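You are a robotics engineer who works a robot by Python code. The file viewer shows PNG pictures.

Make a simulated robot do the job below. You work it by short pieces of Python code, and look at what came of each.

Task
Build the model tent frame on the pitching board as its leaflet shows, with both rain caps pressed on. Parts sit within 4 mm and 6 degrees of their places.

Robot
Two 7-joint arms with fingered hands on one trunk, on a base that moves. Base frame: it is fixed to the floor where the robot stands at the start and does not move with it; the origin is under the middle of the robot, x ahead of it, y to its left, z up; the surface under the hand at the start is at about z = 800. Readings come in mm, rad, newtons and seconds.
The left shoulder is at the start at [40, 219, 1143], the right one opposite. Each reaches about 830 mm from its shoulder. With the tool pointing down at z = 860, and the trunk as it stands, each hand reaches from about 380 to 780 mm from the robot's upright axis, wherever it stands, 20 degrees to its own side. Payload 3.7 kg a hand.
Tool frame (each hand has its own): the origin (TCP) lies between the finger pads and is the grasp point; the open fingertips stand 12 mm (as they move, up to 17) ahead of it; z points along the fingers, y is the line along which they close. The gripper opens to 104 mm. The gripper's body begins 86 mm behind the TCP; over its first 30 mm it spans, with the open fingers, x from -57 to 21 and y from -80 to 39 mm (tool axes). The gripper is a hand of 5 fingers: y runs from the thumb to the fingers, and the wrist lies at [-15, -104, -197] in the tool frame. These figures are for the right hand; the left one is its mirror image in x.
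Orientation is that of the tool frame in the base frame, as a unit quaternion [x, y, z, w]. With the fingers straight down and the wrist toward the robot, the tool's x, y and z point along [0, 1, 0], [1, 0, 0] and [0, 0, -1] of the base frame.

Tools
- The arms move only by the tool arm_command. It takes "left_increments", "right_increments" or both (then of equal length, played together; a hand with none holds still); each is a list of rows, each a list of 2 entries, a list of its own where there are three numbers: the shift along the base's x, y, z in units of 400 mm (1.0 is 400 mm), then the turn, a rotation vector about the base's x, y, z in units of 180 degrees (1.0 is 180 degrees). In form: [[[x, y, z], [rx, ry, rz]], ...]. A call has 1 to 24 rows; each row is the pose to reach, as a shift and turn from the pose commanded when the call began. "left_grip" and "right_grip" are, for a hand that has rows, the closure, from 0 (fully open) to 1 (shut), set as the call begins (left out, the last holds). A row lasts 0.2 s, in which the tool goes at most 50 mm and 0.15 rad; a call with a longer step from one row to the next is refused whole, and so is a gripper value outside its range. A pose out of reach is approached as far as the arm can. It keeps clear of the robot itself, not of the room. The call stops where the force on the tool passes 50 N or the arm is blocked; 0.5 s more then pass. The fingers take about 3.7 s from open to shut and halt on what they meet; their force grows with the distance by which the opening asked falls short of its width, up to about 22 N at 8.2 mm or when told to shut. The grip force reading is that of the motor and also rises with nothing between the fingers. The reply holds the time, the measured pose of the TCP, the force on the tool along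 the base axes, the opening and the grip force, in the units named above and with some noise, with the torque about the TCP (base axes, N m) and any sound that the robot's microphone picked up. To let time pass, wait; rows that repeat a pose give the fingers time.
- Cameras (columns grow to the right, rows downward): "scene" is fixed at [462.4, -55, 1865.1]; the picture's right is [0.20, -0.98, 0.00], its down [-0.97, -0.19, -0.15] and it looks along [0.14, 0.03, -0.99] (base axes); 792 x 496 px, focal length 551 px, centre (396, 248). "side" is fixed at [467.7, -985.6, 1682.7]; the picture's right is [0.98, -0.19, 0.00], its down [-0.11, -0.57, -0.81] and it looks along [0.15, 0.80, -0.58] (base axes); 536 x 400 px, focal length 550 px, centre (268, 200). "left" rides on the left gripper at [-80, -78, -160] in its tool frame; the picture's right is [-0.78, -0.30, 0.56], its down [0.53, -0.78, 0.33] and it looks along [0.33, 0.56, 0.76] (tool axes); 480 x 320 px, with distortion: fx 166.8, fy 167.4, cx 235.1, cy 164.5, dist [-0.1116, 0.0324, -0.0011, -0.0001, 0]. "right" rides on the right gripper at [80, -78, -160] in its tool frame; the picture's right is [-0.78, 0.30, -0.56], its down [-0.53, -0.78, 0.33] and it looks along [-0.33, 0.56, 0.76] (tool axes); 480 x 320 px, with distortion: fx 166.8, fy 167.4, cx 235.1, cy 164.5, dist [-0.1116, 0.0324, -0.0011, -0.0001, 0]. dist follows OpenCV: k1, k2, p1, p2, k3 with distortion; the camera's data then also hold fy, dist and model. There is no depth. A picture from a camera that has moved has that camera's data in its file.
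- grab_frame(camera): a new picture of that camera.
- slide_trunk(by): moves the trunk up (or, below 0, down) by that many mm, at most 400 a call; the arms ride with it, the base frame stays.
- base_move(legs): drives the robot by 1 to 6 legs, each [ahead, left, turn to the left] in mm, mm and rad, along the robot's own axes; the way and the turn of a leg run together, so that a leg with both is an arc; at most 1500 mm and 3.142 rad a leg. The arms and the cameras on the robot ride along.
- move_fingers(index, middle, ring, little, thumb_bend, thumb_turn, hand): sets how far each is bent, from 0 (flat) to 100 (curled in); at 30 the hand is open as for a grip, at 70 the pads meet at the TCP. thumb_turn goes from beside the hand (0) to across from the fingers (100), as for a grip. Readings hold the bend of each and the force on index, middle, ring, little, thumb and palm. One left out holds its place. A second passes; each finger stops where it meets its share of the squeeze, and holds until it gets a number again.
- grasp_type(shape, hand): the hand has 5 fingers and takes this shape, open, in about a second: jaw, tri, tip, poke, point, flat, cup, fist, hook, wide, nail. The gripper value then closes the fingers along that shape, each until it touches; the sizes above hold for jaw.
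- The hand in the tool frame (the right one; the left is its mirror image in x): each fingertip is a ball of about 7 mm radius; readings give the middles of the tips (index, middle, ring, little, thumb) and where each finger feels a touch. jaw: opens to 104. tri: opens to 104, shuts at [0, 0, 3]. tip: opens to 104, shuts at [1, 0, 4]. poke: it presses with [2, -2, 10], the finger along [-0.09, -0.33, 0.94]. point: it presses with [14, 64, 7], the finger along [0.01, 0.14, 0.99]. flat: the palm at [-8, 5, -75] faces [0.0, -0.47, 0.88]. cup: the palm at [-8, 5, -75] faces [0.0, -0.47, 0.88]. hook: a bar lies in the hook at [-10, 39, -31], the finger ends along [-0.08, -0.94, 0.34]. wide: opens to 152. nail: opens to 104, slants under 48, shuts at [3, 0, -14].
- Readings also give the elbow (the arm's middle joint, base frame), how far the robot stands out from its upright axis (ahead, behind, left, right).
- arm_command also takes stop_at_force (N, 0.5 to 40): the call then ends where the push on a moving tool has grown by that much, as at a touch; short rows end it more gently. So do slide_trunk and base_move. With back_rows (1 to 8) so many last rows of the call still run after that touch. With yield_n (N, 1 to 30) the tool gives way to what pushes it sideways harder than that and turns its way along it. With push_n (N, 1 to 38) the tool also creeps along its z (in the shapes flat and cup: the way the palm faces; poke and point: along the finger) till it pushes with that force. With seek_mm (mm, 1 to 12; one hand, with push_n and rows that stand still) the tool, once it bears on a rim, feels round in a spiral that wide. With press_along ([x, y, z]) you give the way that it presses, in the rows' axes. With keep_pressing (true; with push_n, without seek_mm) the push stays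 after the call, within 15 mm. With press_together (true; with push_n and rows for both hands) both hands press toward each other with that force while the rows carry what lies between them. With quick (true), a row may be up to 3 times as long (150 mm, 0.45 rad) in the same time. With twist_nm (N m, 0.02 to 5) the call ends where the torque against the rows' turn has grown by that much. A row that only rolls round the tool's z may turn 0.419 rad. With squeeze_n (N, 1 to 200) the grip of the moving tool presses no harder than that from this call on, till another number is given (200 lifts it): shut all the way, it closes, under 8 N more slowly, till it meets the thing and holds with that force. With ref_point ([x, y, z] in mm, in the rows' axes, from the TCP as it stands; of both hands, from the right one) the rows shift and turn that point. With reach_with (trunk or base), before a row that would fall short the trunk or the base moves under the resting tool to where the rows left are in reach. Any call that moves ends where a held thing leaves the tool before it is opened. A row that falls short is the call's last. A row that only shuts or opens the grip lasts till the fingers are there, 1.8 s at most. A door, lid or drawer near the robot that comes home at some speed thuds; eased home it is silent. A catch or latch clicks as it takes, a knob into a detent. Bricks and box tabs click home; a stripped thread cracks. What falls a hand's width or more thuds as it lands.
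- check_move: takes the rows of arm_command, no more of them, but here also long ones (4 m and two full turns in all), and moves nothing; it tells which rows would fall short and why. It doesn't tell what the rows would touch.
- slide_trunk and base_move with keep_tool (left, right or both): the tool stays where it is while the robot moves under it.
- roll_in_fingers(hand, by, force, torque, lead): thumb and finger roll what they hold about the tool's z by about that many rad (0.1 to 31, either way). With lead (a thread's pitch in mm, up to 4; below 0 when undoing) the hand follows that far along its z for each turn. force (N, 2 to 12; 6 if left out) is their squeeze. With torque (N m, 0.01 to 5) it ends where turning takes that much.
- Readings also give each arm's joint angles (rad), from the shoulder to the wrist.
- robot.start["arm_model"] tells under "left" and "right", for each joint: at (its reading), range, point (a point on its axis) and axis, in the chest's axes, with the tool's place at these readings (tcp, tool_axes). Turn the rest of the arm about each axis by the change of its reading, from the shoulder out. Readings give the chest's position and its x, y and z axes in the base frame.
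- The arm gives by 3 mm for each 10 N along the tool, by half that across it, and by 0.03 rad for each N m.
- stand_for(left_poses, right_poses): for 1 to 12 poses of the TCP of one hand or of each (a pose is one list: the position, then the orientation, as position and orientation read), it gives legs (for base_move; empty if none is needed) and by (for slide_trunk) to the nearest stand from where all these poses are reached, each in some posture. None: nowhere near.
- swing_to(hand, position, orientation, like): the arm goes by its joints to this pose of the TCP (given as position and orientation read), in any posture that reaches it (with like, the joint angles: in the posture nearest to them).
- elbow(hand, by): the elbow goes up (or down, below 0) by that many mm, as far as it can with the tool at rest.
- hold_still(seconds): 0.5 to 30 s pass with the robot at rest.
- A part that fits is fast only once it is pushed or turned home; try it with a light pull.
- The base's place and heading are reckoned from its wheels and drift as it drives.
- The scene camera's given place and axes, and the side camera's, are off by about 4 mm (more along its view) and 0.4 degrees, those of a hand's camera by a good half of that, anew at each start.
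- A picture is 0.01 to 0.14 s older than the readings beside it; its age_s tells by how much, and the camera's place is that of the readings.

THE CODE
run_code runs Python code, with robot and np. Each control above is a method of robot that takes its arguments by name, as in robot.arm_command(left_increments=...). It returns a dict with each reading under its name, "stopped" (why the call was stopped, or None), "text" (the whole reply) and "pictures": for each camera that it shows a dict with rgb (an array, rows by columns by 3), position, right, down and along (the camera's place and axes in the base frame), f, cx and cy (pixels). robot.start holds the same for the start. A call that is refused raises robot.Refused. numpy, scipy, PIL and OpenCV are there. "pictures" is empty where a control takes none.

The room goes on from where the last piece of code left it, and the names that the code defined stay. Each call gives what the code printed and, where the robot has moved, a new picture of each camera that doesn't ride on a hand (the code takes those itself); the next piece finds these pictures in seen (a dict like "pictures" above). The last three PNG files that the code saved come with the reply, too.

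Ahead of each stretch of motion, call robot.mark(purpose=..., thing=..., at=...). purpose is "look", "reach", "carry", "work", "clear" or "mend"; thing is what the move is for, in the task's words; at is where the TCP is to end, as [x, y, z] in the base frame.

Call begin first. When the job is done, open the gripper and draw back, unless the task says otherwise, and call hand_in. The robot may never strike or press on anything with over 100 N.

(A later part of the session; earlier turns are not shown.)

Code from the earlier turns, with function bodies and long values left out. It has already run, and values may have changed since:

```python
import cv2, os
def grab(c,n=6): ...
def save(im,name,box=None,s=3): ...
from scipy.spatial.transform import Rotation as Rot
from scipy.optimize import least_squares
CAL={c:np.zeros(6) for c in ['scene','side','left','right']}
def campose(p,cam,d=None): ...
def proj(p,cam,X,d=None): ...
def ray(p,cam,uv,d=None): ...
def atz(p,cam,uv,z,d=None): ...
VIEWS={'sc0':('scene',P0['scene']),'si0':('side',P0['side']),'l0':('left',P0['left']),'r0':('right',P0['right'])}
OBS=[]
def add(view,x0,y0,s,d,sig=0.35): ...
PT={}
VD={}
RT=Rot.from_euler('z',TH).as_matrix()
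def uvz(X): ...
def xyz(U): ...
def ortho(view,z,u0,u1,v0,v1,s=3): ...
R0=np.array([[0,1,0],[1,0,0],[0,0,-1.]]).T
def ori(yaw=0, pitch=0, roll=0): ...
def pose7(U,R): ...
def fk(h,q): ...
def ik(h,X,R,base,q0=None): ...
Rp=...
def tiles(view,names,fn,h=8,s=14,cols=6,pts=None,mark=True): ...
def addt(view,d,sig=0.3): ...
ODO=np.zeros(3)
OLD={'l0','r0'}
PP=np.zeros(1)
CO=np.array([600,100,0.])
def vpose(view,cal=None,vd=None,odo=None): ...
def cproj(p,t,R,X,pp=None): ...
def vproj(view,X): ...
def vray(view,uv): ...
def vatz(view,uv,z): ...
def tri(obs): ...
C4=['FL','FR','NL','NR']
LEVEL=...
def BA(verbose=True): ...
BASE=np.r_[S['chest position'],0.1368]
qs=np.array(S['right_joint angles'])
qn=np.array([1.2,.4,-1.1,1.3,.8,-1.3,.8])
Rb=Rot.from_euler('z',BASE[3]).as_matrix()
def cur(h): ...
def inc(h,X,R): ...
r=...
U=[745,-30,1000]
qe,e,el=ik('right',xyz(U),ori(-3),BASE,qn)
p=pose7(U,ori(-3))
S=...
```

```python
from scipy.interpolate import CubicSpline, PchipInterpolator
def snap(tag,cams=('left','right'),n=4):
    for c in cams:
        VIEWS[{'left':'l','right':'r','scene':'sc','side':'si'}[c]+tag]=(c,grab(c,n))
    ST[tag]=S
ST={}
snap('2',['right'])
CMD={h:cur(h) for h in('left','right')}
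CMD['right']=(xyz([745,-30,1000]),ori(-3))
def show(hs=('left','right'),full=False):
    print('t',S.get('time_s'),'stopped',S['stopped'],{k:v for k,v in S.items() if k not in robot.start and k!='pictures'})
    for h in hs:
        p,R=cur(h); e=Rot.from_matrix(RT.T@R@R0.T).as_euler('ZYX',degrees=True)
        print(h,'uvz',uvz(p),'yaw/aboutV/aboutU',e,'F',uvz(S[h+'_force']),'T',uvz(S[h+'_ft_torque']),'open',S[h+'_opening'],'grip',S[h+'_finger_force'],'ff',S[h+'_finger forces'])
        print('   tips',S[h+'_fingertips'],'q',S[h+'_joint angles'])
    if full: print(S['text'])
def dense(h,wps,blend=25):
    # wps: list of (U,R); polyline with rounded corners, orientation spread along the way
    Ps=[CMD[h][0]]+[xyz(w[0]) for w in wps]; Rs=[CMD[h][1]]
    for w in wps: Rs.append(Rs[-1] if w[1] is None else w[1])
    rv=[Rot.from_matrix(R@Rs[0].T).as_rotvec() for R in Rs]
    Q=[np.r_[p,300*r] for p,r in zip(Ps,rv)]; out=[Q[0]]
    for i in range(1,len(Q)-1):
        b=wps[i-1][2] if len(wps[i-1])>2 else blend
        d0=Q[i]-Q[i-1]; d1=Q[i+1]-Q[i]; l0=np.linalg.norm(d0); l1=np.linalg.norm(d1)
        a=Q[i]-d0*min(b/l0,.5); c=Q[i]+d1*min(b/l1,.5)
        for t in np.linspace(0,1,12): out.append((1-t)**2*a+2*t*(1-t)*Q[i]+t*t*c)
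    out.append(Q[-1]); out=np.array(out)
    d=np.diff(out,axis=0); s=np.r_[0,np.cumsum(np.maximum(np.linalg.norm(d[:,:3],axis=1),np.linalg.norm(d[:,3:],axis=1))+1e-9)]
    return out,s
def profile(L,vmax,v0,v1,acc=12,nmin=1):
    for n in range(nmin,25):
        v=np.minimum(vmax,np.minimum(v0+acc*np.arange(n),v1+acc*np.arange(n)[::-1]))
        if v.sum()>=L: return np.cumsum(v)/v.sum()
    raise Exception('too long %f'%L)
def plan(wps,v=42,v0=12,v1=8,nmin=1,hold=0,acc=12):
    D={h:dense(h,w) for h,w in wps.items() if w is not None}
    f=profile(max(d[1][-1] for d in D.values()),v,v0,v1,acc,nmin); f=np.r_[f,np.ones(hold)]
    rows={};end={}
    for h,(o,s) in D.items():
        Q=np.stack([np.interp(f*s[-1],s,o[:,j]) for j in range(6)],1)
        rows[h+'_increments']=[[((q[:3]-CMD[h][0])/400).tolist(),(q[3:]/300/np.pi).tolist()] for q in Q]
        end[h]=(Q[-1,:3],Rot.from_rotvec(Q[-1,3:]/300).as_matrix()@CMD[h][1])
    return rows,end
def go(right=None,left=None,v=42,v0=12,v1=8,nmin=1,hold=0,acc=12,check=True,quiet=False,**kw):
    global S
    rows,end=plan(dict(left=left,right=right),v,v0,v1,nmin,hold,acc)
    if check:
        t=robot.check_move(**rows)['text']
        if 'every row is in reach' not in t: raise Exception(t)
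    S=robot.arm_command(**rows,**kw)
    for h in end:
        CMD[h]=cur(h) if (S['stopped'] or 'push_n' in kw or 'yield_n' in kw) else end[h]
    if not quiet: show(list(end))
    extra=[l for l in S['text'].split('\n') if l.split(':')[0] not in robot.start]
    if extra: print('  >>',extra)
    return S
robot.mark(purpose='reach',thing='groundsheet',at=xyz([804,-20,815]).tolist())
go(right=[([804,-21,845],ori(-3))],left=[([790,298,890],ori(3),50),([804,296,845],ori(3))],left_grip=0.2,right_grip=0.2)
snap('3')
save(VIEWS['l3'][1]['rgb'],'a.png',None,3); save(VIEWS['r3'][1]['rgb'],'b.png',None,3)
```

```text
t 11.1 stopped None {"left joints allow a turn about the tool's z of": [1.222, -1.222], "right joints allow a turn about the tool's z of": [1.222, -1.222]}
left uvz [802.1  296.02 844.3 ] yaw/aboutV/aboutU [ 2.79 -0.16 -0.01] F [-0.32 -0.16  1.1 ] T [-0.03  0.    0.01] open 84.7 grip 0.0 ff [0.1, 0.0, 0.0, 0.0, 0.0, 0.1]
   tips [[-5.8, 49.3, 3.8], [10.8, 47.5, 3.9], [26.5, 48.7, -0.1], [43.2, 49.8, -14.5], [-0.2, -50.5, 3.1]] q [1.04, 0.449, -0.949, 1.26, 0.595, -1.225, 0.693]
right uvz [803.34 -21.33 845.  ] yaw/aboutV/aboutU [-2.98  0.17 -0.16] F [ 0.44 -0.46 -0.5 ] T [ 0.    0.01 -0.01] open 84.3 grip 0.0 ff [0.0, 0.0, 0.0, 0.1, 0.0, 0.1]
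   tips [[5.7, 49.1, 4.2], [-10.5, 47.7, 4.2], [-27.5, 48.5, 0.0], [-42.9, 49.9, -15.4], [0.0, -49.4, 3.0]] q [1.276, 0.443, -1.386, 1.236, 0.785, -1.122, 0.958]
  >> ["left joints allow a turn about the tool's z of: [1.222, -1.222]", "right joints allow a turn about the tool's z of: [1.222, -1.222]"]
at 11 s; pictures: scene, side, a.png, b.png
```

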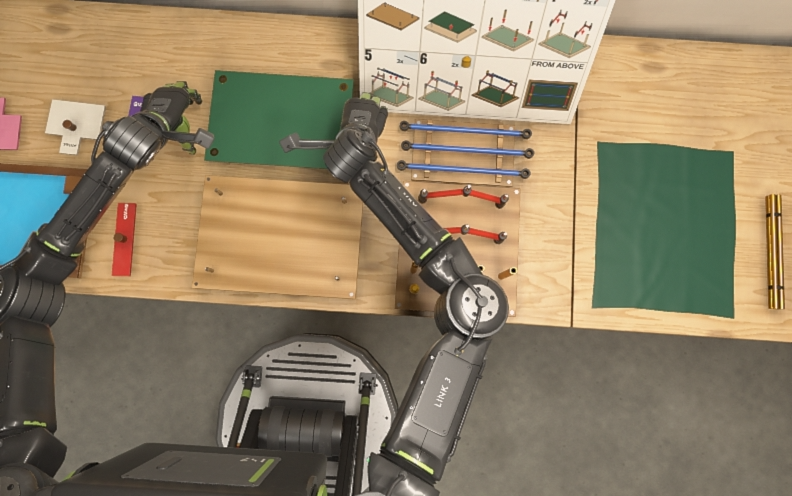

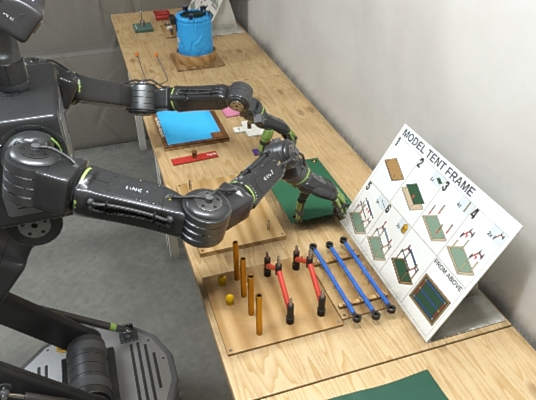

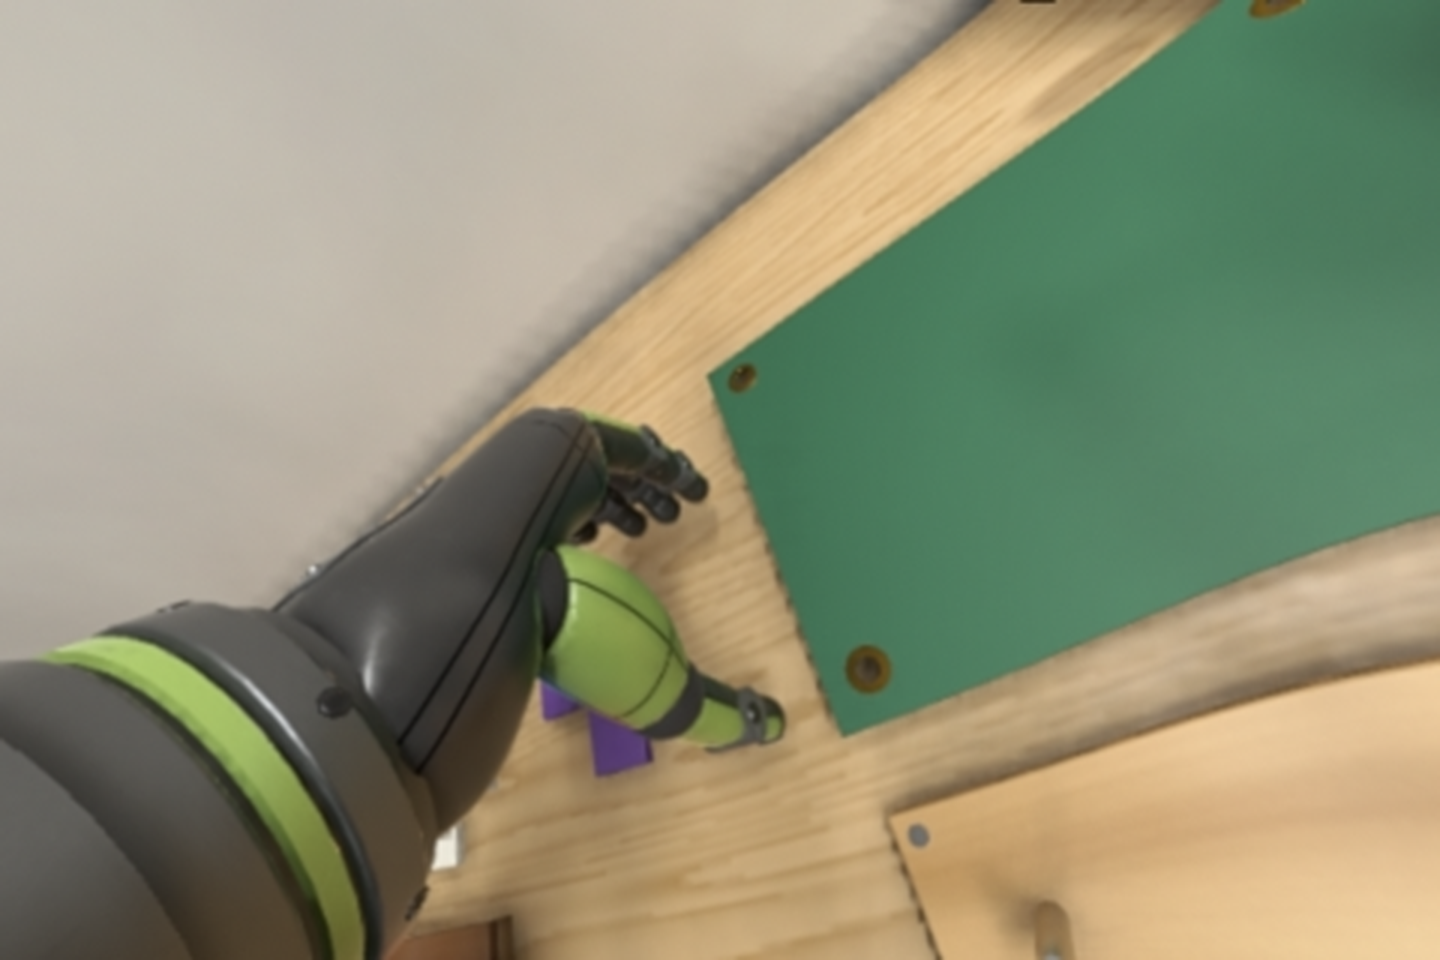

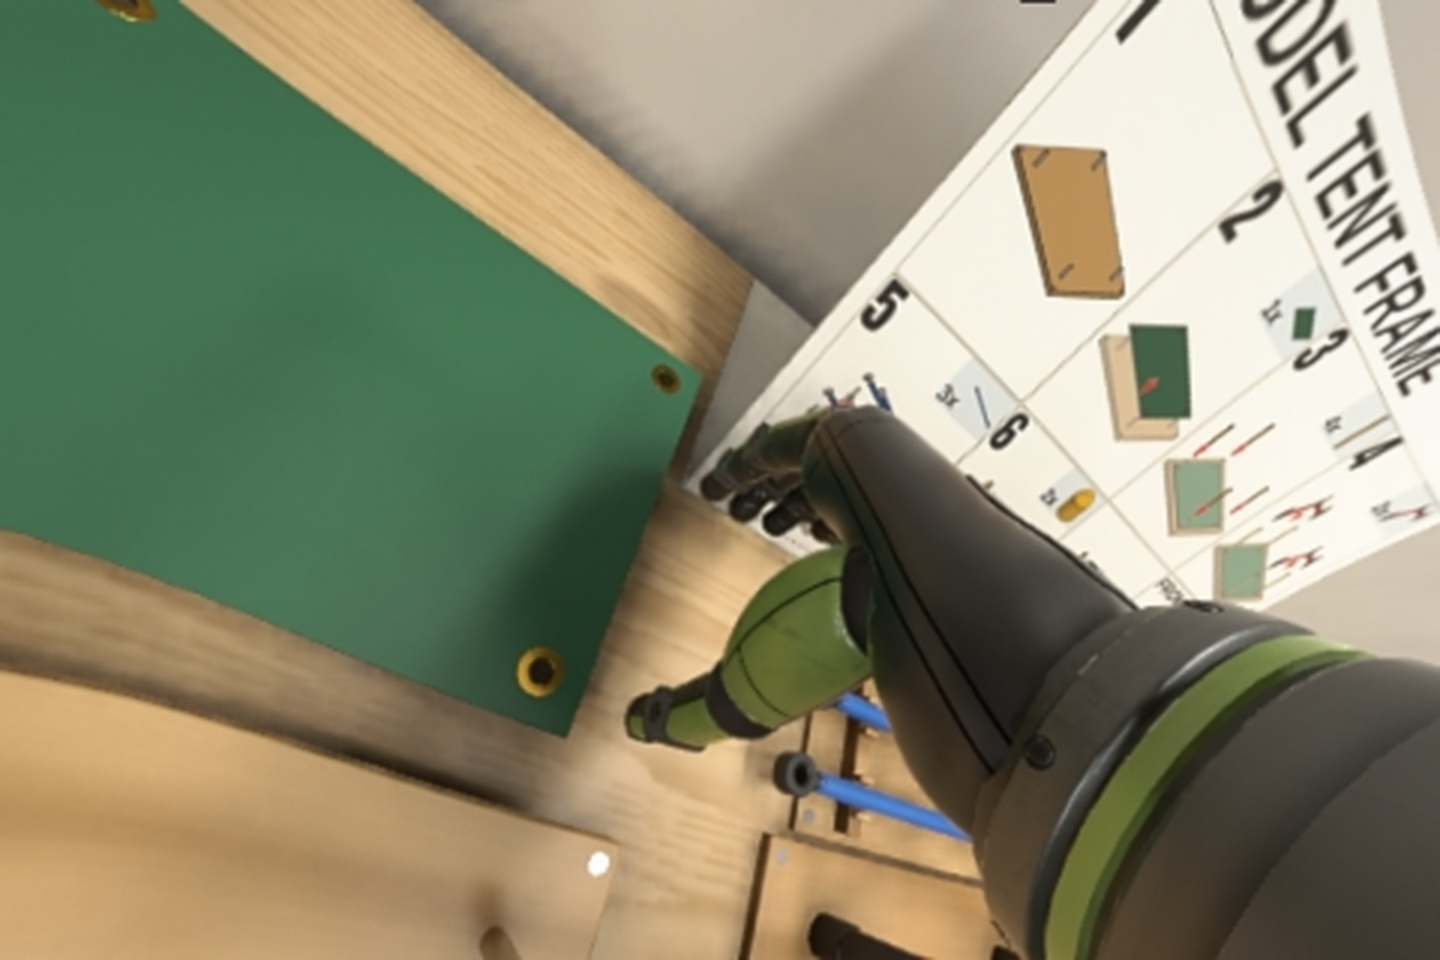

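```python
alln=[a+b for a in 'bsent' for b in C4]
tiles('l3',alln+['lBL'],'a.png',h=10,s=12)
tiles('r3',alln+['lBL','kNL','r1L'],'b.png',h=10,s=12)
tiles('r2',alln+['lBL','lTL','kNL','r1L','r2L','r3L'],'c.png',h=10,s=12)
```

```text
at 11 s; pictures: a.png, b.png, c.png
```

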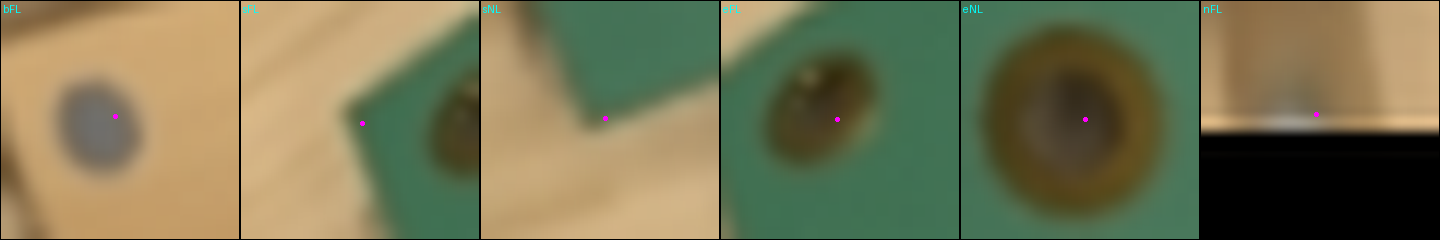

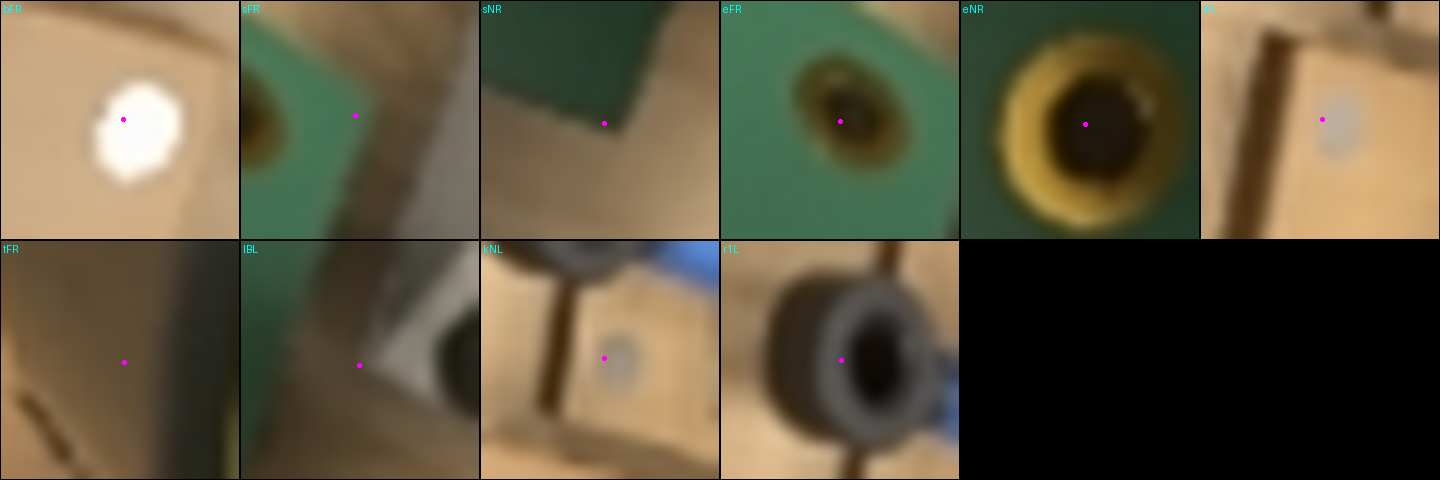

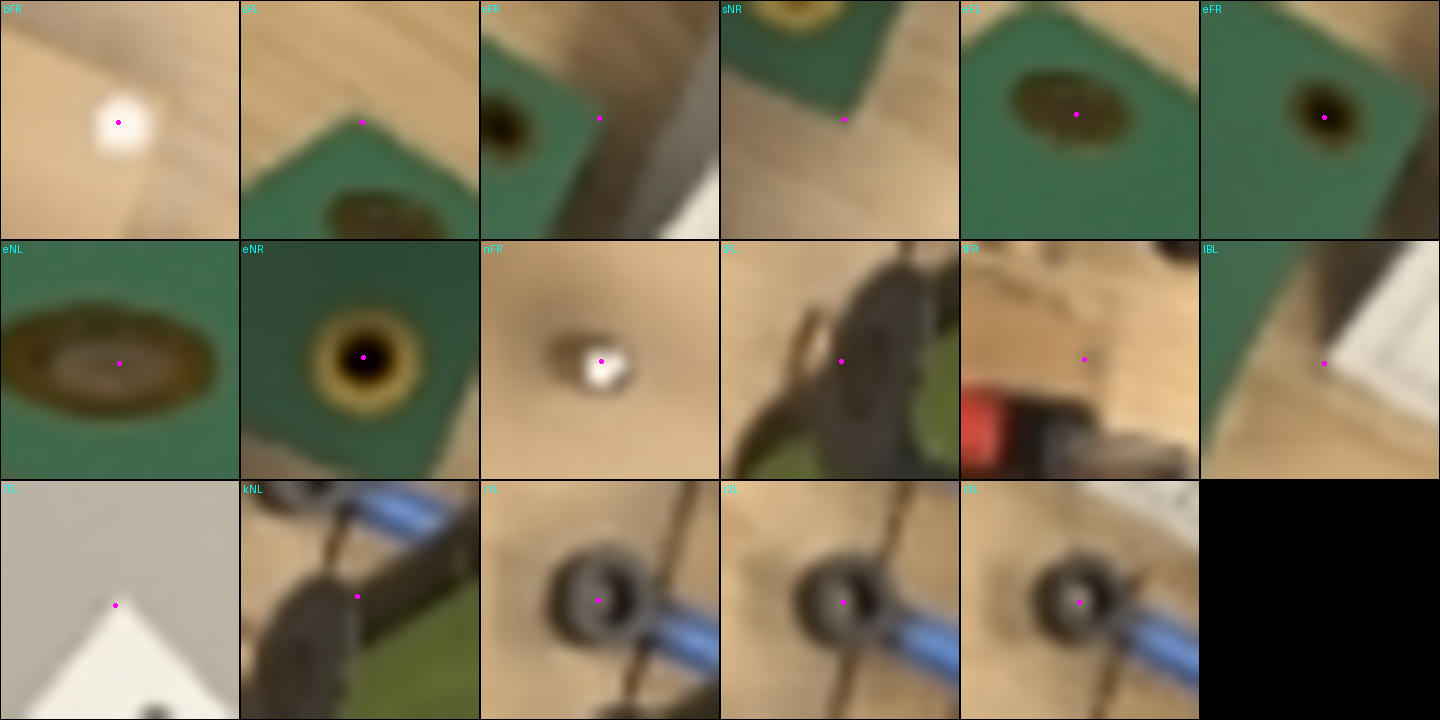

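```python
addt('l3',dict(bFL=(99,127),sFL=(336,106,.4),sNL=(588,134,.4),eFL=(821,109),eNL=(1073,121)))
addt('r3',dict(bFR=(138,131),sFR=(380,100,.4),sNR=(620,138,.4),eFR=(852,113),eNR=(1091,130),tFL=(1340,124),kNL=(619,362),lBL=(368,368,.7),r1L=(875,363)))
addt('r2',dict(bFR=(123,124),sFL=(357,111,.4),sFR=(606,112,.4),sNR=(848,126,.4),eFL=(1071,108),eFR=(1326,117),eNL=(103,360,.5),eNR=(366,362),nFR=(604,368,.4),lBL=(1326,362,.7),lTL=(122,595,.7),r1L=(612,598,.5)))
# earlier ring picks were of the ring's middle rather than its top: weigh them less
OBS[:]=[(o[0],o[1],o[2],0.9) if (o[1][0]=='r' and o[0] in('si0','l0','r0','r1','sc0')) else o for o in OBS]
BA()
for k in sorted(PT):
    if k[0] in 'bsenkl' or k in('r1L','tFL','p1'): print(k,uvz(PT[k]))
```

```text
scene [-0.76  4.64  6.9  -6.47  0.61 -2.96]
side [-1.51 -1.54  2.74  0.32 -1.14 -0.23]
left [ 0.81 -0.66 -0.76  1.33  0.05 -1.11]
right [-0.03 -1.48  0.07  2.14 -0.78  1.97]
odo [ 0.29 -2.34  0.22] pp [0.23]
sc0 rms 0.20 [0. 0. 0. 0. 0. 0.] []
si0 rms 0.27 [0. 0. 0. 0. 0. 0.] []
l0 rms 0.43 [-0.31 -0.24 -0.11  0.27 -1.64 -1.  ] [('sNL', [-0.9, 0.4])]
r0 rms 0.48 [ 0.51 -0.08 -0.57  0.32  0.44  0.96] [('g2L', [0.4, -1.0]), ('g2R', [1.2, -0.0])]
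l1 rms 0.22 [-0.01 -0.09 -0.13  0.87  0.56  0.58] []
r1 rms 0.29 [-0.29 -0.05  0.3   0.82 -0.91 -0.9 ] []
sc1 rms 0.08 [0. 0. 0. 0. 0. 0.] []
r2 rms 0.16 [-0.07 -0.12  0.28 -0.16  0.59  0.39] []
l3 rms 0.34 [ 0.42  0.26  0.2  -0.81  0.94  0.1 ] []
r3 rms 0.32 [-0.1   0.1  -0.05 -0.45 -0.34  0.03] []
bFL [704.58 264.1  815.32]
bFR [704.92 -30.24 815.32]
bNL [500.36 263.86 815.32]
bNR [500.7  -30.47 815.29]
eFL [908.   257.21 821.3 ]
eFR [908.05  16.97 821.29]
eNL [757.73 257.17 821.28]
eNR [757.75  16.92 821.24]
kNL [ 741.54 -136.45  805.74]
kNR [ 741.76 -320.19  805.25]
lBL [869.52 -18.81 803.98]
lBR [ 868.55 -439.46  806.9 ]
lTL [1018.7   -18.22 1066.77]
lTR [1018.8  -438.65 1066.51]
nFL [677.73 236.89 843.63]
nFR [677.76  -3.28 843.63]
nNL [527.43 236.86 843.64]
nNR [527.47  -3.31 843.65]
p1 [ 554.48 -144.67  916.97]
r1L [ 755.96 -109.17  823.83]
sFL [925.99 275.05 820.39]
sFR [925.92  -1.02 820.34]
sNL [739.84 275.04 820.33]
sNR [739.82  -1.   820.33]
tFL [ 722.17 -121.42  807.94]
at 11 s; pictures: none, as the robot has not moved
```

```python
def show(hs=('left','right'),full=False):
    print('t',S.get('time_s'),'stopped',S['stopped'])
    for h in hs:
        p,R=cur(h); e=Rot.from_matrix(RT.T@R@R0.T).as_euler('ZYX',degrees=True)
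        print(h,'uvz',uvz(p),'yaw/aboutV/aboutU',e,'F',uvz(S[h+'_force']),'T',uvz(S[h+'_ft_torque']),'open',S[h+'_opening'],'grip',S[h+'_finger_force'],'ff',S[h+'_finger forces'])
        print('   tips',S[h+'_fingertips'],'q',S[h+'_joint angles'])
    if full: print(S['text'])
go(right=[([805,-15,820.5],ori(-3))],left=[([806,289,821],ori(3))],v=12,v0=8,v1=5)
robot.mark(purpose='reach',thing='groundsheet',at=xyz([805,-11,820.5]).tolist())
def here(h): return uvz(CMD[h][0])
go(right=[(here('right'),None)],left=[(here('left'),None)],nmin=4,push_n=10,press_together=True,check=False)
snap('4')
save(VIEWS['l4'][1]['rgb'],'a.png',(160,110,340,300),6); save(VIEWS['r4'][1]['rgb'],'b.png',(140,110,320,300),6)
```

```text
t 12.4 stopped None
left uvz [803.64 287.94 820.9 ] yaw/aboutV/aboutU [ 2.79 -0.16 -0.01] F [-0.93 -0.18  0.1 ] T [ 0.02  0.03 -0.01] open 84.7 grip 0.2 ff [0.1, 0.0, 0.0, 0.1, 0.0, 0.1]
   tips [[-5.8, 49.3, 3.8], [10.8, 47.5, 3.9], [26.5, 48.7, -0.1], [43.2, 49.8, -14.5], [-0.2, -50.5, 3.1]] q [1.014, 0.419, -0.96, 1.215, 0.565, -1.176, 0.702]
right uvz [804.84 -16.89 819.9 ] yaw/aboutV/aboutU [-2.98  0.17 -0.16] F [ 0.11  0.09 -0.5 ] T [ 0.01  0.04 -0.01] open 84.3 grip 0.1 ff [0.0, 0.1, 0.1, 0.0, 0.1, 0.0]
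   tips [[5.7, 49.1, 4.2], [-10.5, 47.7, 4.2], [-27.5, 48.5, 0.0], [-42.9, 49.9, -15.4], [0.0, -49.4, 3.0]] q [1.239, 0.412, -1.393, 1.189, 0.754, -1.082, 0.967]
  >> ["left joints allow a turn about the tool's z of: [1.222, -1.222]", "right joints allow a turn about the tool's z of: [1.047, -1.222]"]
t 13.7 stopped None
left uvz [805.56 281.94 820.2 ] yaw/aboutV/aboutU [3.43 0.03 0.57] F [0.14 7.85 0.1 ] T [ 0.01 -0.02  0.13] open 82.4 grip 0.0 ff [4.9, 0.0, 0.1, 0.1, 3.1, 0.1]
   tips [[-4.7, 49.2, 4.9], [10.8, 47.5, 3.9], [26.5, 48.7, -0.1], [43.2, 49.8, -14.5], [2.8, -48.6, 2.7]] q [1.018, 0.396, -0.965, 1.204, 0.546, -1.194, 0.717]
right uvz [804.64  -7.79 821.2 ] yaw/aboutV/aboutU [-3.31  0.34 -0.47] F [ 0.04 -8.78  0.2 ] T [-0.03 -0.01 -0.08] open 83.1 grip 0.1 ff [5.0, 0.0, 0.0, 0.0, 3.0, 0.0]
   tips [[3.4, 47.2, 3.7], [-10.5, 47.7, 4.2], [-27.5, 48.5, 0.0], [-42.9, 49.9, -15.4], [-2.7, -49.8, 2.6]] q [1.239, 0.387, -1.393, 1.173, 0.74, -1.096, 0.981]
  >> ['left_mean force: [-0.64, 4.49, -0.06]', 'left_touch: [[-9.6, 48.6, -0.4], -, -, -, [-3.1, -50.9, 0.0]]', 'right_mean force: [0.62, -4.63, -0.01]', 'right_touch: [[9.4, 47.8, -0.5], -, -, -, [3.5, -50.6, 0.5]]', "left joints allow a turn about the tool's z of: [1.222, -1.222]", "right joints allow a turn about the tool's z of: [1.047, -1.222]"]
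at 14 s; pictures: scene, side, a.png, b.png
```

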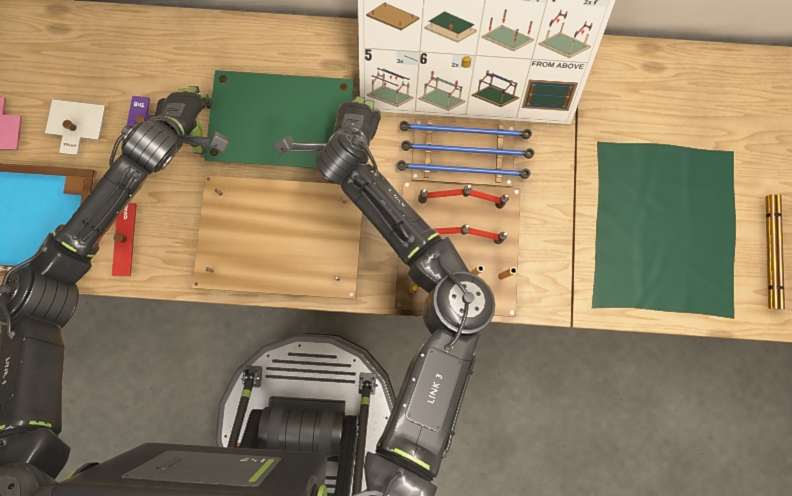

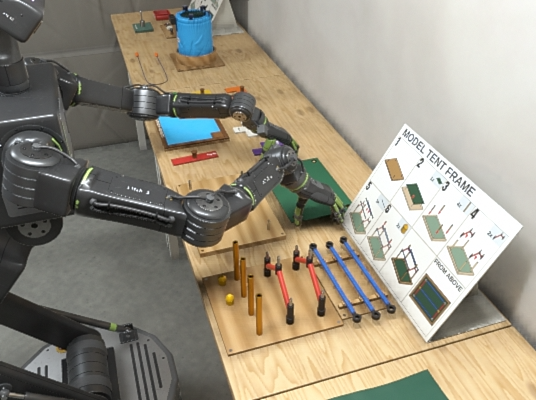

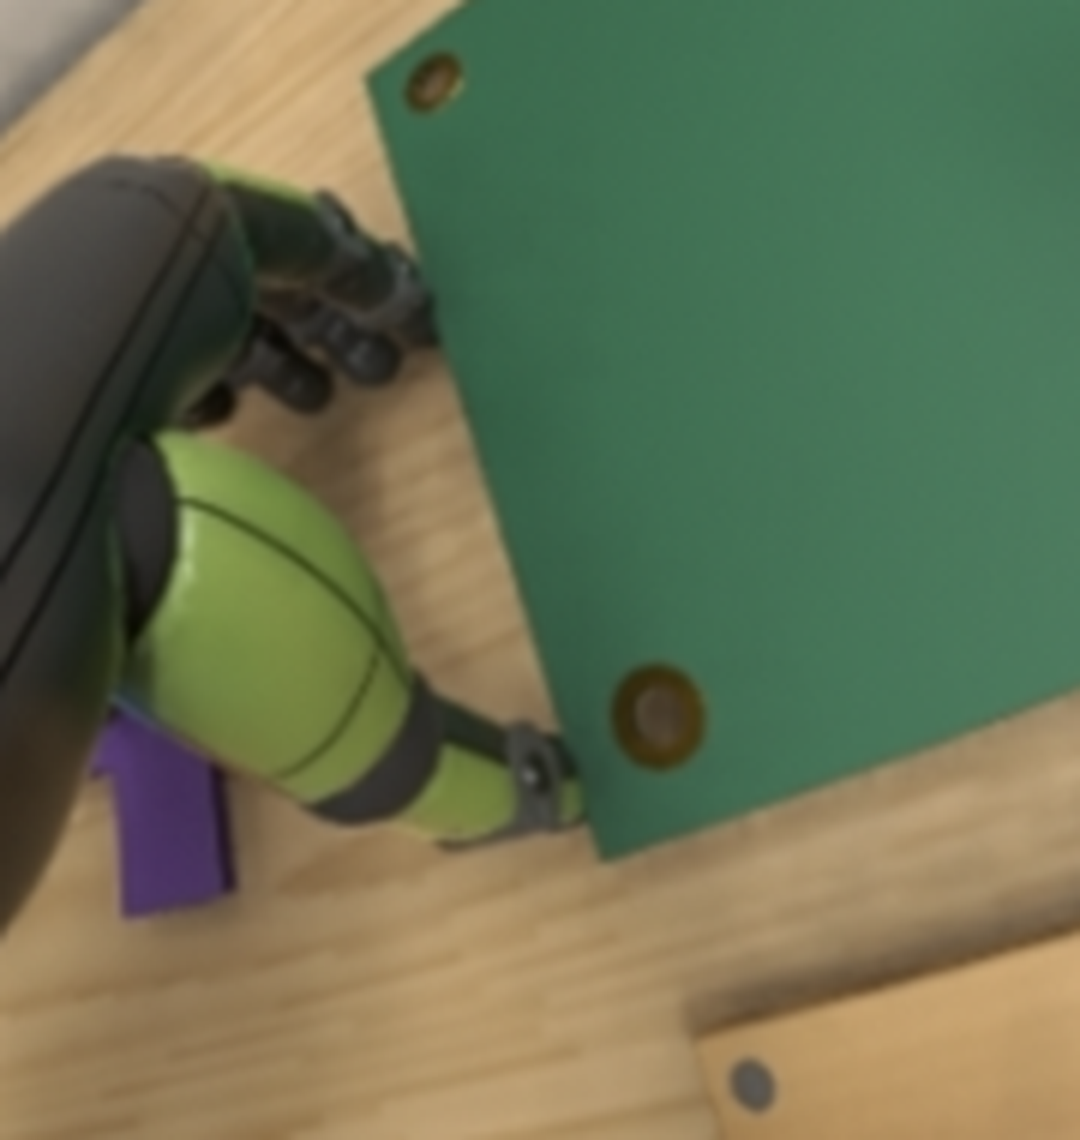

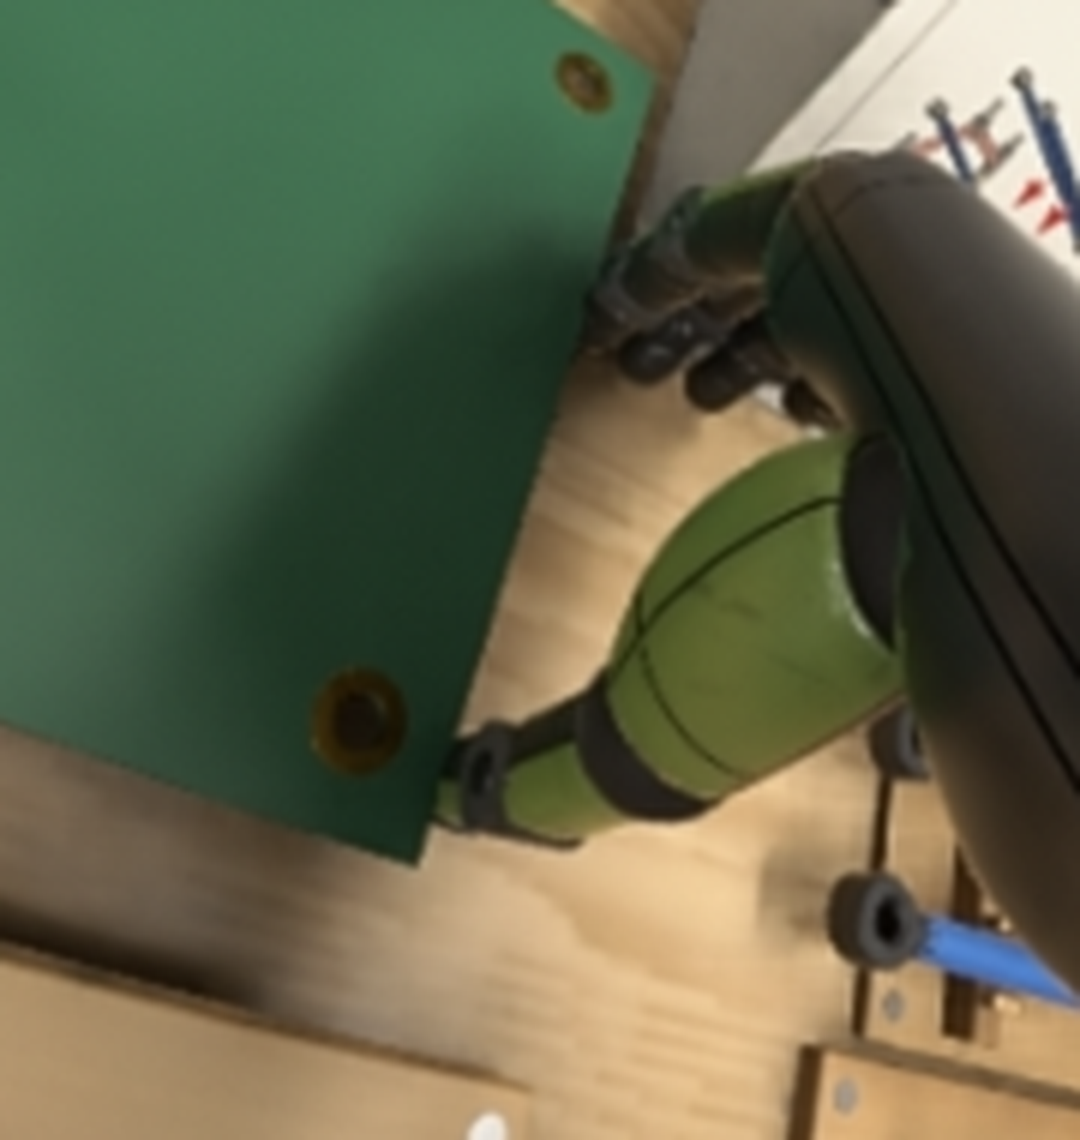

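```python
def both(ds,yaw=0,push=11,**kw):
    global S
    for h in('left','right'): CMD[h]=cur(h)
    mid=(CMD['left'][0]-CMD['right'][0])/2+xyz([28,0,0])
    w={h:[(here(h)+np.array(d),Rot.from_euler('z',np.radians(yaw)).as_matrix()@CMD[h][1]) for d in ds] for h in('left','right')}
    return go(right=w['right'],left=w['left'],push_n=push,press_together=True,ref_point=mid.tolist(),check=False,**kw)
robot.mark(purpose='carry',thing='groundsheet',at=xyz([574,-28,828]).tolist())
both([[0,0,12],[-8,-3,42]],v=12,v0=3,v1=6,acc=3)
snap('5')
save(VIEWS['l5'][1]['rgb'],'a.png',(160,110,340,300),5); save(VIEWS['r5'][1]['rgb'],'b.png',(140,110,320,300),5)
```

```text
t 15.4 stopped None
left uvz [796.87 278.05 860.  ] yaw/aboutV/aboutU [3.43 0.1  0.66] F [-0.72 10.49 -0.1 ] T [-0.01 -0.02 -0.02] open 83.3 grip 0.1 ff [4.9, 0.0, 0.1, 0.0, 5.1, 0.0]
   tips [[-7.3, 48.6, 4.5], [10.8, 47.5, 3.9], [26.5, 48.7, -0.1], [43.2, 49.8, -14.5], [0.2, -50.2, 2.8]] q [1.058, 0.419, -0.939, 1.3, 0.569, -1.306, 0.726]
right uvz [796.83 -10.38 861.1 ] yaw/aboutV/aboutU [-3.47  0.35 -0.64] F [ 0.14 -9.5  -0.8 ] T [-0.01  0.04 -0.11] open 81.9 grip 2.5 ff [6.2, 0.0, 0.0, 0.0, 3.9, 0.0]
   tips [[3.2, 47.9, 3.7], [-11.3, 47.3, 4.0], [-27.5, 48.5, 0.0], [-42.9, 49.9, -15.4], [-5.3, -46.4, 2.9]] q [1.288, 0.431, -1.358, 1.274, 0.773, -1.194, 0.977]
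  >> ['left_touch: [[-12.3, 49.2, 0.3], -, -, -, [-6.2, -50.7, -0.5]]', 'right_touch: [[7.7, 47.8, 0.5], -, -, -, [1.6, -46.3, 0.1]]', "left joints allow a turn about the tool's z of: [1.396, -1.396]", "right joints allow a turn about the tool's z of: [1.222, -1.396]"]
at 15 s; pictures: scene, side, a.png, b.png
```

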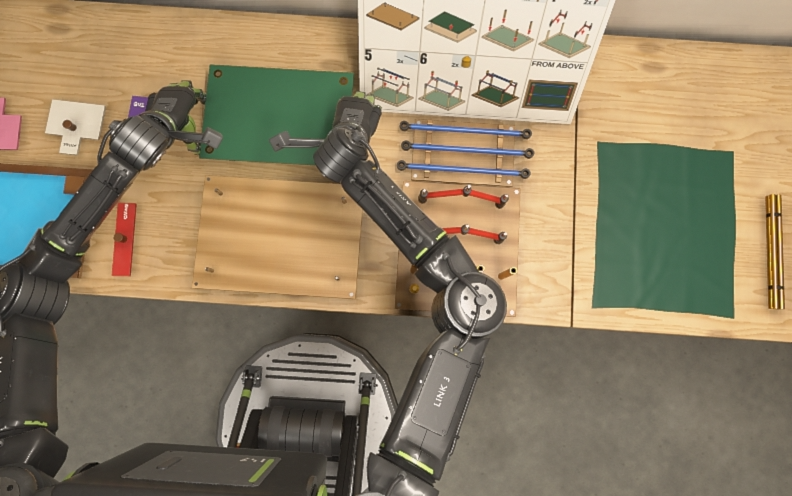

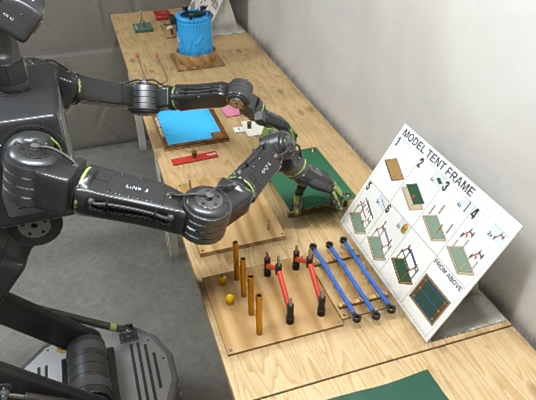

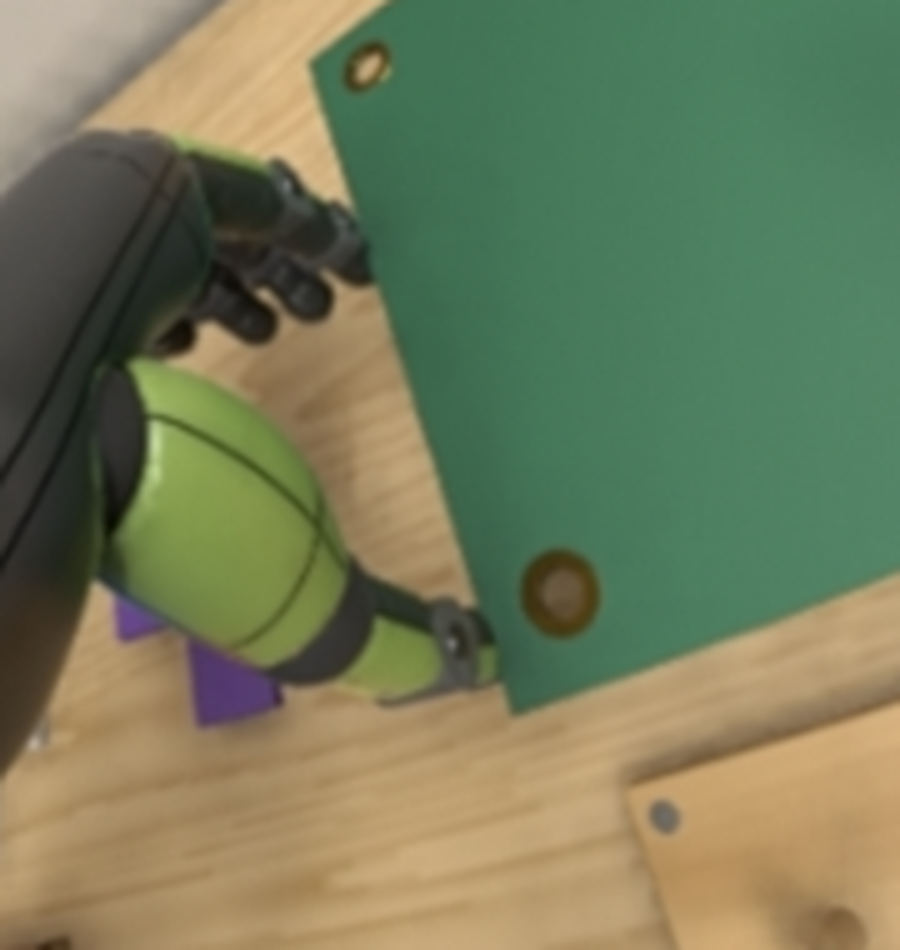

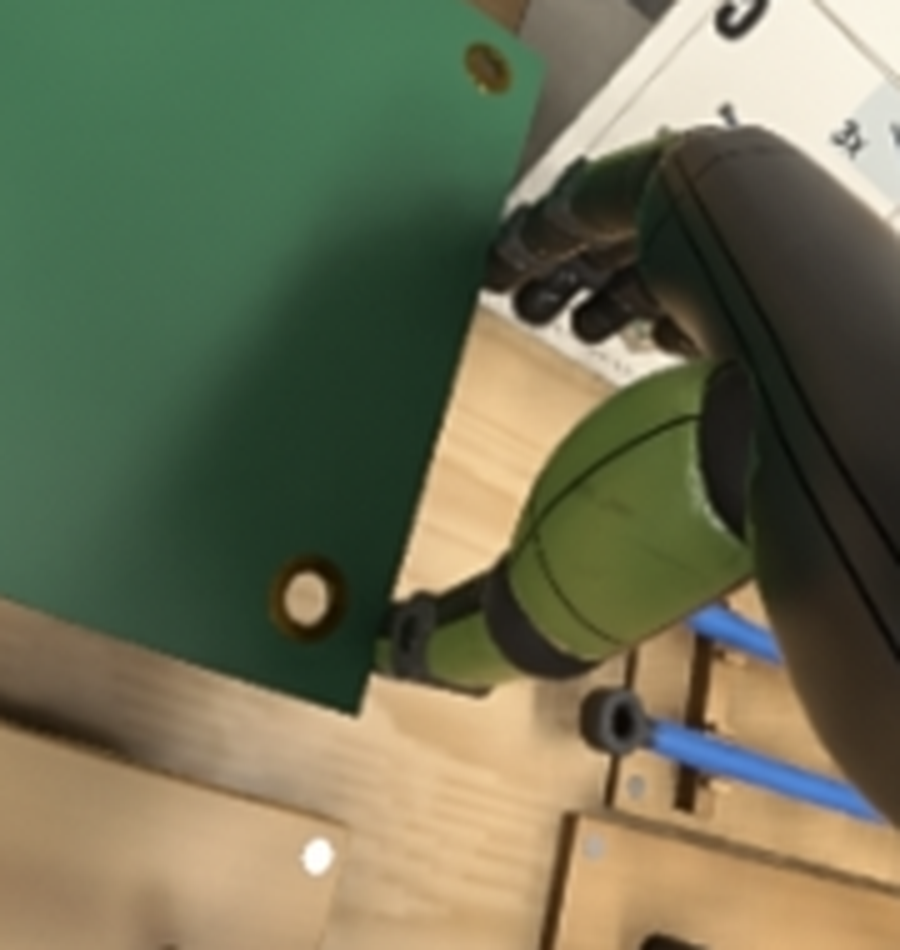

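```python
def patch(view,U,half,s=4,e1=None,e2=None):
    # rectified patch around U (table coords); picture up = e1, left = e2
    e1=np.array([1.,0,0]) if e1 is None else np.array(e1); e2=np.array([0,1.,0]) if e2 is None else np.array(e2)
    a=-np.arange(-half*s,half*s+1)/s; A,B=np.meshgrid(a,a,indexing='ij')
    X=np.array(U)+A[...,None]*e1+B[...,None]*e2
    o=vproj(view,xyz(X.reshape(-1,3)))-0.5
    im=cv2.remap(VIEWS[view][1]['rgb'].astype(np.float32),o[:,0].reshape(A.shape).astype(np.float32),o[:,1].reshape(A.shape).astype(np.float32),cv2.INTER_CUBIC)
    return im,A,B
def sample(view,U):
    U=np.asarray(U); o=vproj(view,xyz(U.reshape(-1,3)))-0.5
    from scipy.ndimage import map_coordinates
    im=VIEWS[view][1]['rgb']
    return np.stack([map_coordinates(im[...,c],[o[:,1],o[:,0]],order=1,mode='nearest') for c in range(3)],-1).reshape(U.shape)
def circ(view,U,r,feat,w=3.5,it=4):
    # centre of a level circle of radius r near U, by its edge in the feature picture; returns pixel, centre, radius, rms
    U=np.array(U,float); th=np.linspace(0,2*np.pi,36,endpoint=False); rr=np.linspace(max(0,r-w),r+w,41); D=np.stack([np.cos(th),np.sin(th),0*th],1)
    for i in range(it):
        F=feat(sample(view,U+D[:,None]*rr[None,:,None])); g=np.maximum(np.diff(F,axis=1),0)**2; rm=(rr[1:]+rr[:-1])/2
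        re=(g*rm).sum(1)/(g.sum(1)+1e-12); wt=np.sqrt(np.minimum(g.sum(1)/np.median(g.sum(1)),1))
        f=least_squares(lambda x:(D[:,:2]@x[:2]+x[2]-re)*wt,[0,0,r],loss='soft_l1',f_scale=.3); U[:2]+=f.x[:2]
    return vproj(view,xyz(U)),U,f.x[2],np.sqrt(np.mean(f.fun**2))
green=lambda c:(c[...,1]-c[...,0])/(c[...,1]+c[...,0]+5)
warm=lambda c:(c[...,0]-c[...,2])
def screws(view,names,put=True):
    for k in names:
        uv,U,r,e=circ(view,uvz(PT[k]),4,warm,3.5)
        print(view,k,(U-uvz(PT[k]))[:2],'r %.1f e %.2f'%(r,e))
        if put and 3<r<5.2 and e<.6:
            OBS[:]=[o for o in OBS if not(o[0]==view and o[1]==k)]; OBS.append((view,k,uv,.2))
for v,n in [('l3',['bFL']),('l4',['bFL']),('l5',['bFL']),('r2',['bFR']),('r3',['bFR','tFL','kNL']),('r4',['bFR','tFL','kNL']),('r5',['bFR','tFL','kNL'])]: screws(v,n)
EY=dict(FL=(75,120),FR=(75,-120),NL=(-75,120),NR=(-75,-120))
def sheetfit(c0,vs):
    ob=[]
    for v,ks in vs:
        for k in ks:
            uv,U,r,e=circ(v,np.array(c0)+np.r_[EY[k],0],9.5,green,4); print(v,k,U-np.r_[EY[k],0],'r %.1f e %.2f'%(r,e)); ob.append((v,k,uv))
    def f(x): return np.concatenate([vproj(v,xyz(x[:3]+Rot.from_rotvec(np.radians(x[3:])).apply(np.r_[EY[k],0])))-uv for v,k,uv in ob])
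    r=least_squares(f,np.r_[c0,0,0,0]); print('sheet',r.x,'res',r.fun); return r.x
x=sheetfit([833,137,821.3],[('l3',['FL','NL']),('r3',['FR','NR'])])
x=sheetfit([833,137,821.3],[('l4',['FL','NL']),('r4',['FR','NR'])])
x=sheetfit([825,132,861.3],[('l5',['FL','NL']),('r5',['FR','NR'])])
```

```text
l3 bFL [0.01 0.18] r 3.1 e 0.06
l4 bFL [-0.24 -0.3 ] r 3.2 e 0.03
l5 bFL [-0.46  0.62] r 3.1 e 0.04
r2 bFR [-0.07  0.04] r 3.8 e 0.10
r3 bFR [ 0.12 -0.1 ] r 3.6 e 0.12
r3 tFL [-0.13 -0.25] r 3.3 e 0.09
r3 kNL [ 0.04 -0.55] r 3.2 e 0.14
r4 bFR [0.33 0.36] r 3.4 e 0.06
r4 tFL [-0.08  0.44] r 3.2 e 0.15
r4 kNL [0.05 0.21] r 3.2 e 0.20
r5 bFR [-0.99  0.87] r 3.5 e 0.08
r5 tFL [-1.29  0.43] r 3.4 e 0.18
r5 kNL [-1.07  0.35] r 3.3 e 0.16
l3 FL [832.77 137.21 821.3 ] r 8.1 e 0.34
l3 NL [832.74 137.08 821.3 ] r 8.1 e 0.05
r3 FR [832.75 136.79 821.3 ] r 8.1 e 0.18
r3 NR [832.66 136.99 821.3 ] r 9.0 e 0.07
sheet [832.64 137.02 821.51  -0.01   0.03  -0.02] res [ 0.09 -0.09 -0.01  0.03 -0.08 -0.08  0.    0.02]
l4 FL [830.76 136.51 821.3 ] r 7.9 e 0.39
l4 NL [832.07 136.6  821.3 ] r 7.9 e 0.08
r4 FR [831.39 136.83 821.3 ] r 7.9 e 0.28
r4 NR [832.84 136.8  821.3 ] r 8.3 e 0.08
sheet [832.44 136.77 820.62  -0.03   0.36   0.12] res [ 0.02 -0.07  0.05 -0.12 -0.27 -0.26  0.05  0.22]
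l5 FL [825.37 133.79 861.3 ] r 8.0 e 0.46
l5 NL [824.71 132.91 861.3 ] r 8.0 e 0.06
r5 FR [825.94 133.15 861.3 ] r 8.1 e 0.31
r5 NR [825.92 132.34 861.3 ] r 8.2 e 0.18
sheet [825.17 132.91 861.92   0.16   0.1    0.32] res [ 0.07 -0.07 -0.    0.03 -0.06 -0.07 -0.    0.02]
at 15 s; pictures: none, as the robot has not moved
```

```python
both([[-60,-8,4],[-190,-16,3],[-222.6,-16.1,-6]],yaw=0,v=30,v0=6,v1=5,acc=7)
snap('6',('left','right','scene'))
save(VIEWS['l6'][1]['rgb'],'a.png',(160,110,340,300),5); save(VIEWS['r6'][1]['rgb'],'b.png',(140,110,320,300),5)
screws('l6',['bNL','bFL']); screws('r6',['bNR','bFR','tNL'])
x=sheetfit([602.6,116.8,855],[('l6',['FL','NL']),('r6',['FR','NR'])])
```

```text
t 18.3 stopped None
left uvz [574.43 259.21 855.2 ] yaw/aboutV/aboutU [3.68 0.11 0.5 ] F [ 0.85 10.18 -0.1 ] T [0.   0.   0.16] open 81.9 grip 0.4 ff [7.3, 0.0, 0.0, 0.1, 3.3, 0.0]
   tips [[-3.7, 47.4, 3.6], [10.8, 47.5, 3.9], [26.5, 48.7, -0.1], [43.2, 49.8, -14.5], [4.0, -46.9, 2.7]] q [0.712, 0.688, -0.937, 2.244, 0.426, -1.723, 1.134]
right uvz [576.07 -24.1  856.  ] yaw/aboutV/aboutU [-3.63  0.34 -0.47] F [ -0.2  -10.57  -0.6 ] T [ 0.01 -0.   -0.13] open 81.1 grip 1.1 ff [6.7, 0.0, 0.0, 0.1, 3.9, 0.0]
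   tips [[3.2, 47.9, 3.7], [-11.3, 47.3, 4.0], [-27.5, 48.5, 0.0], [-42.9, 49.9, -15.4], [-5.3, -46.4, 2.9]] q [1.079, 0.792, -1.358, 2.241, 0.574, -1.588, 1.424]
  >> ['left_touch: [[-7.6, 47.3, 0.5], -, -, -, [-1.9, -47.7, 0.4]]', 'right_touch: [[7.8, 48.8, 0.2], -, -, -, [0.8, -45.8, 0.2]]', "left joints allow a turn about the tool's z of: [4.189, -0.349]", "right joints allow a turn about the tool's z of: [1.571, -4.189]"]
l6 bNL [-0.6   0.37] r 3.1 e 0.05
l6 bFL [1.5  1.41] r 6.3 e 0.27
r6 bNR [0.86 1.5 ] r 3.7 e 0.09
r6 bFR [ 1.19 -0.34] r 6.4 e 0.51
r6 tNL [1.31 0.94] r 3.4 e 0.13
l6 FL [603.11 118.38 855.  ] r 8.0 e 0.37
l6 NL [601.56 117.51 855.  ] r 8.0 e 0.08
r6 FR [605.86 118.79 855.  ] r 8.2 e 0.16
r6 NR [604.92 117.24 855.  ] r 8.1 e 0.14
sheet [603.28 118.06 855.6    0.04  -0.25   0.69] res [-0.5   0.48  0.1  -0.41  0.05  0.16  0.09  0.2 ]
at 18 s; pictures: scene, side, a.png, b.png
```

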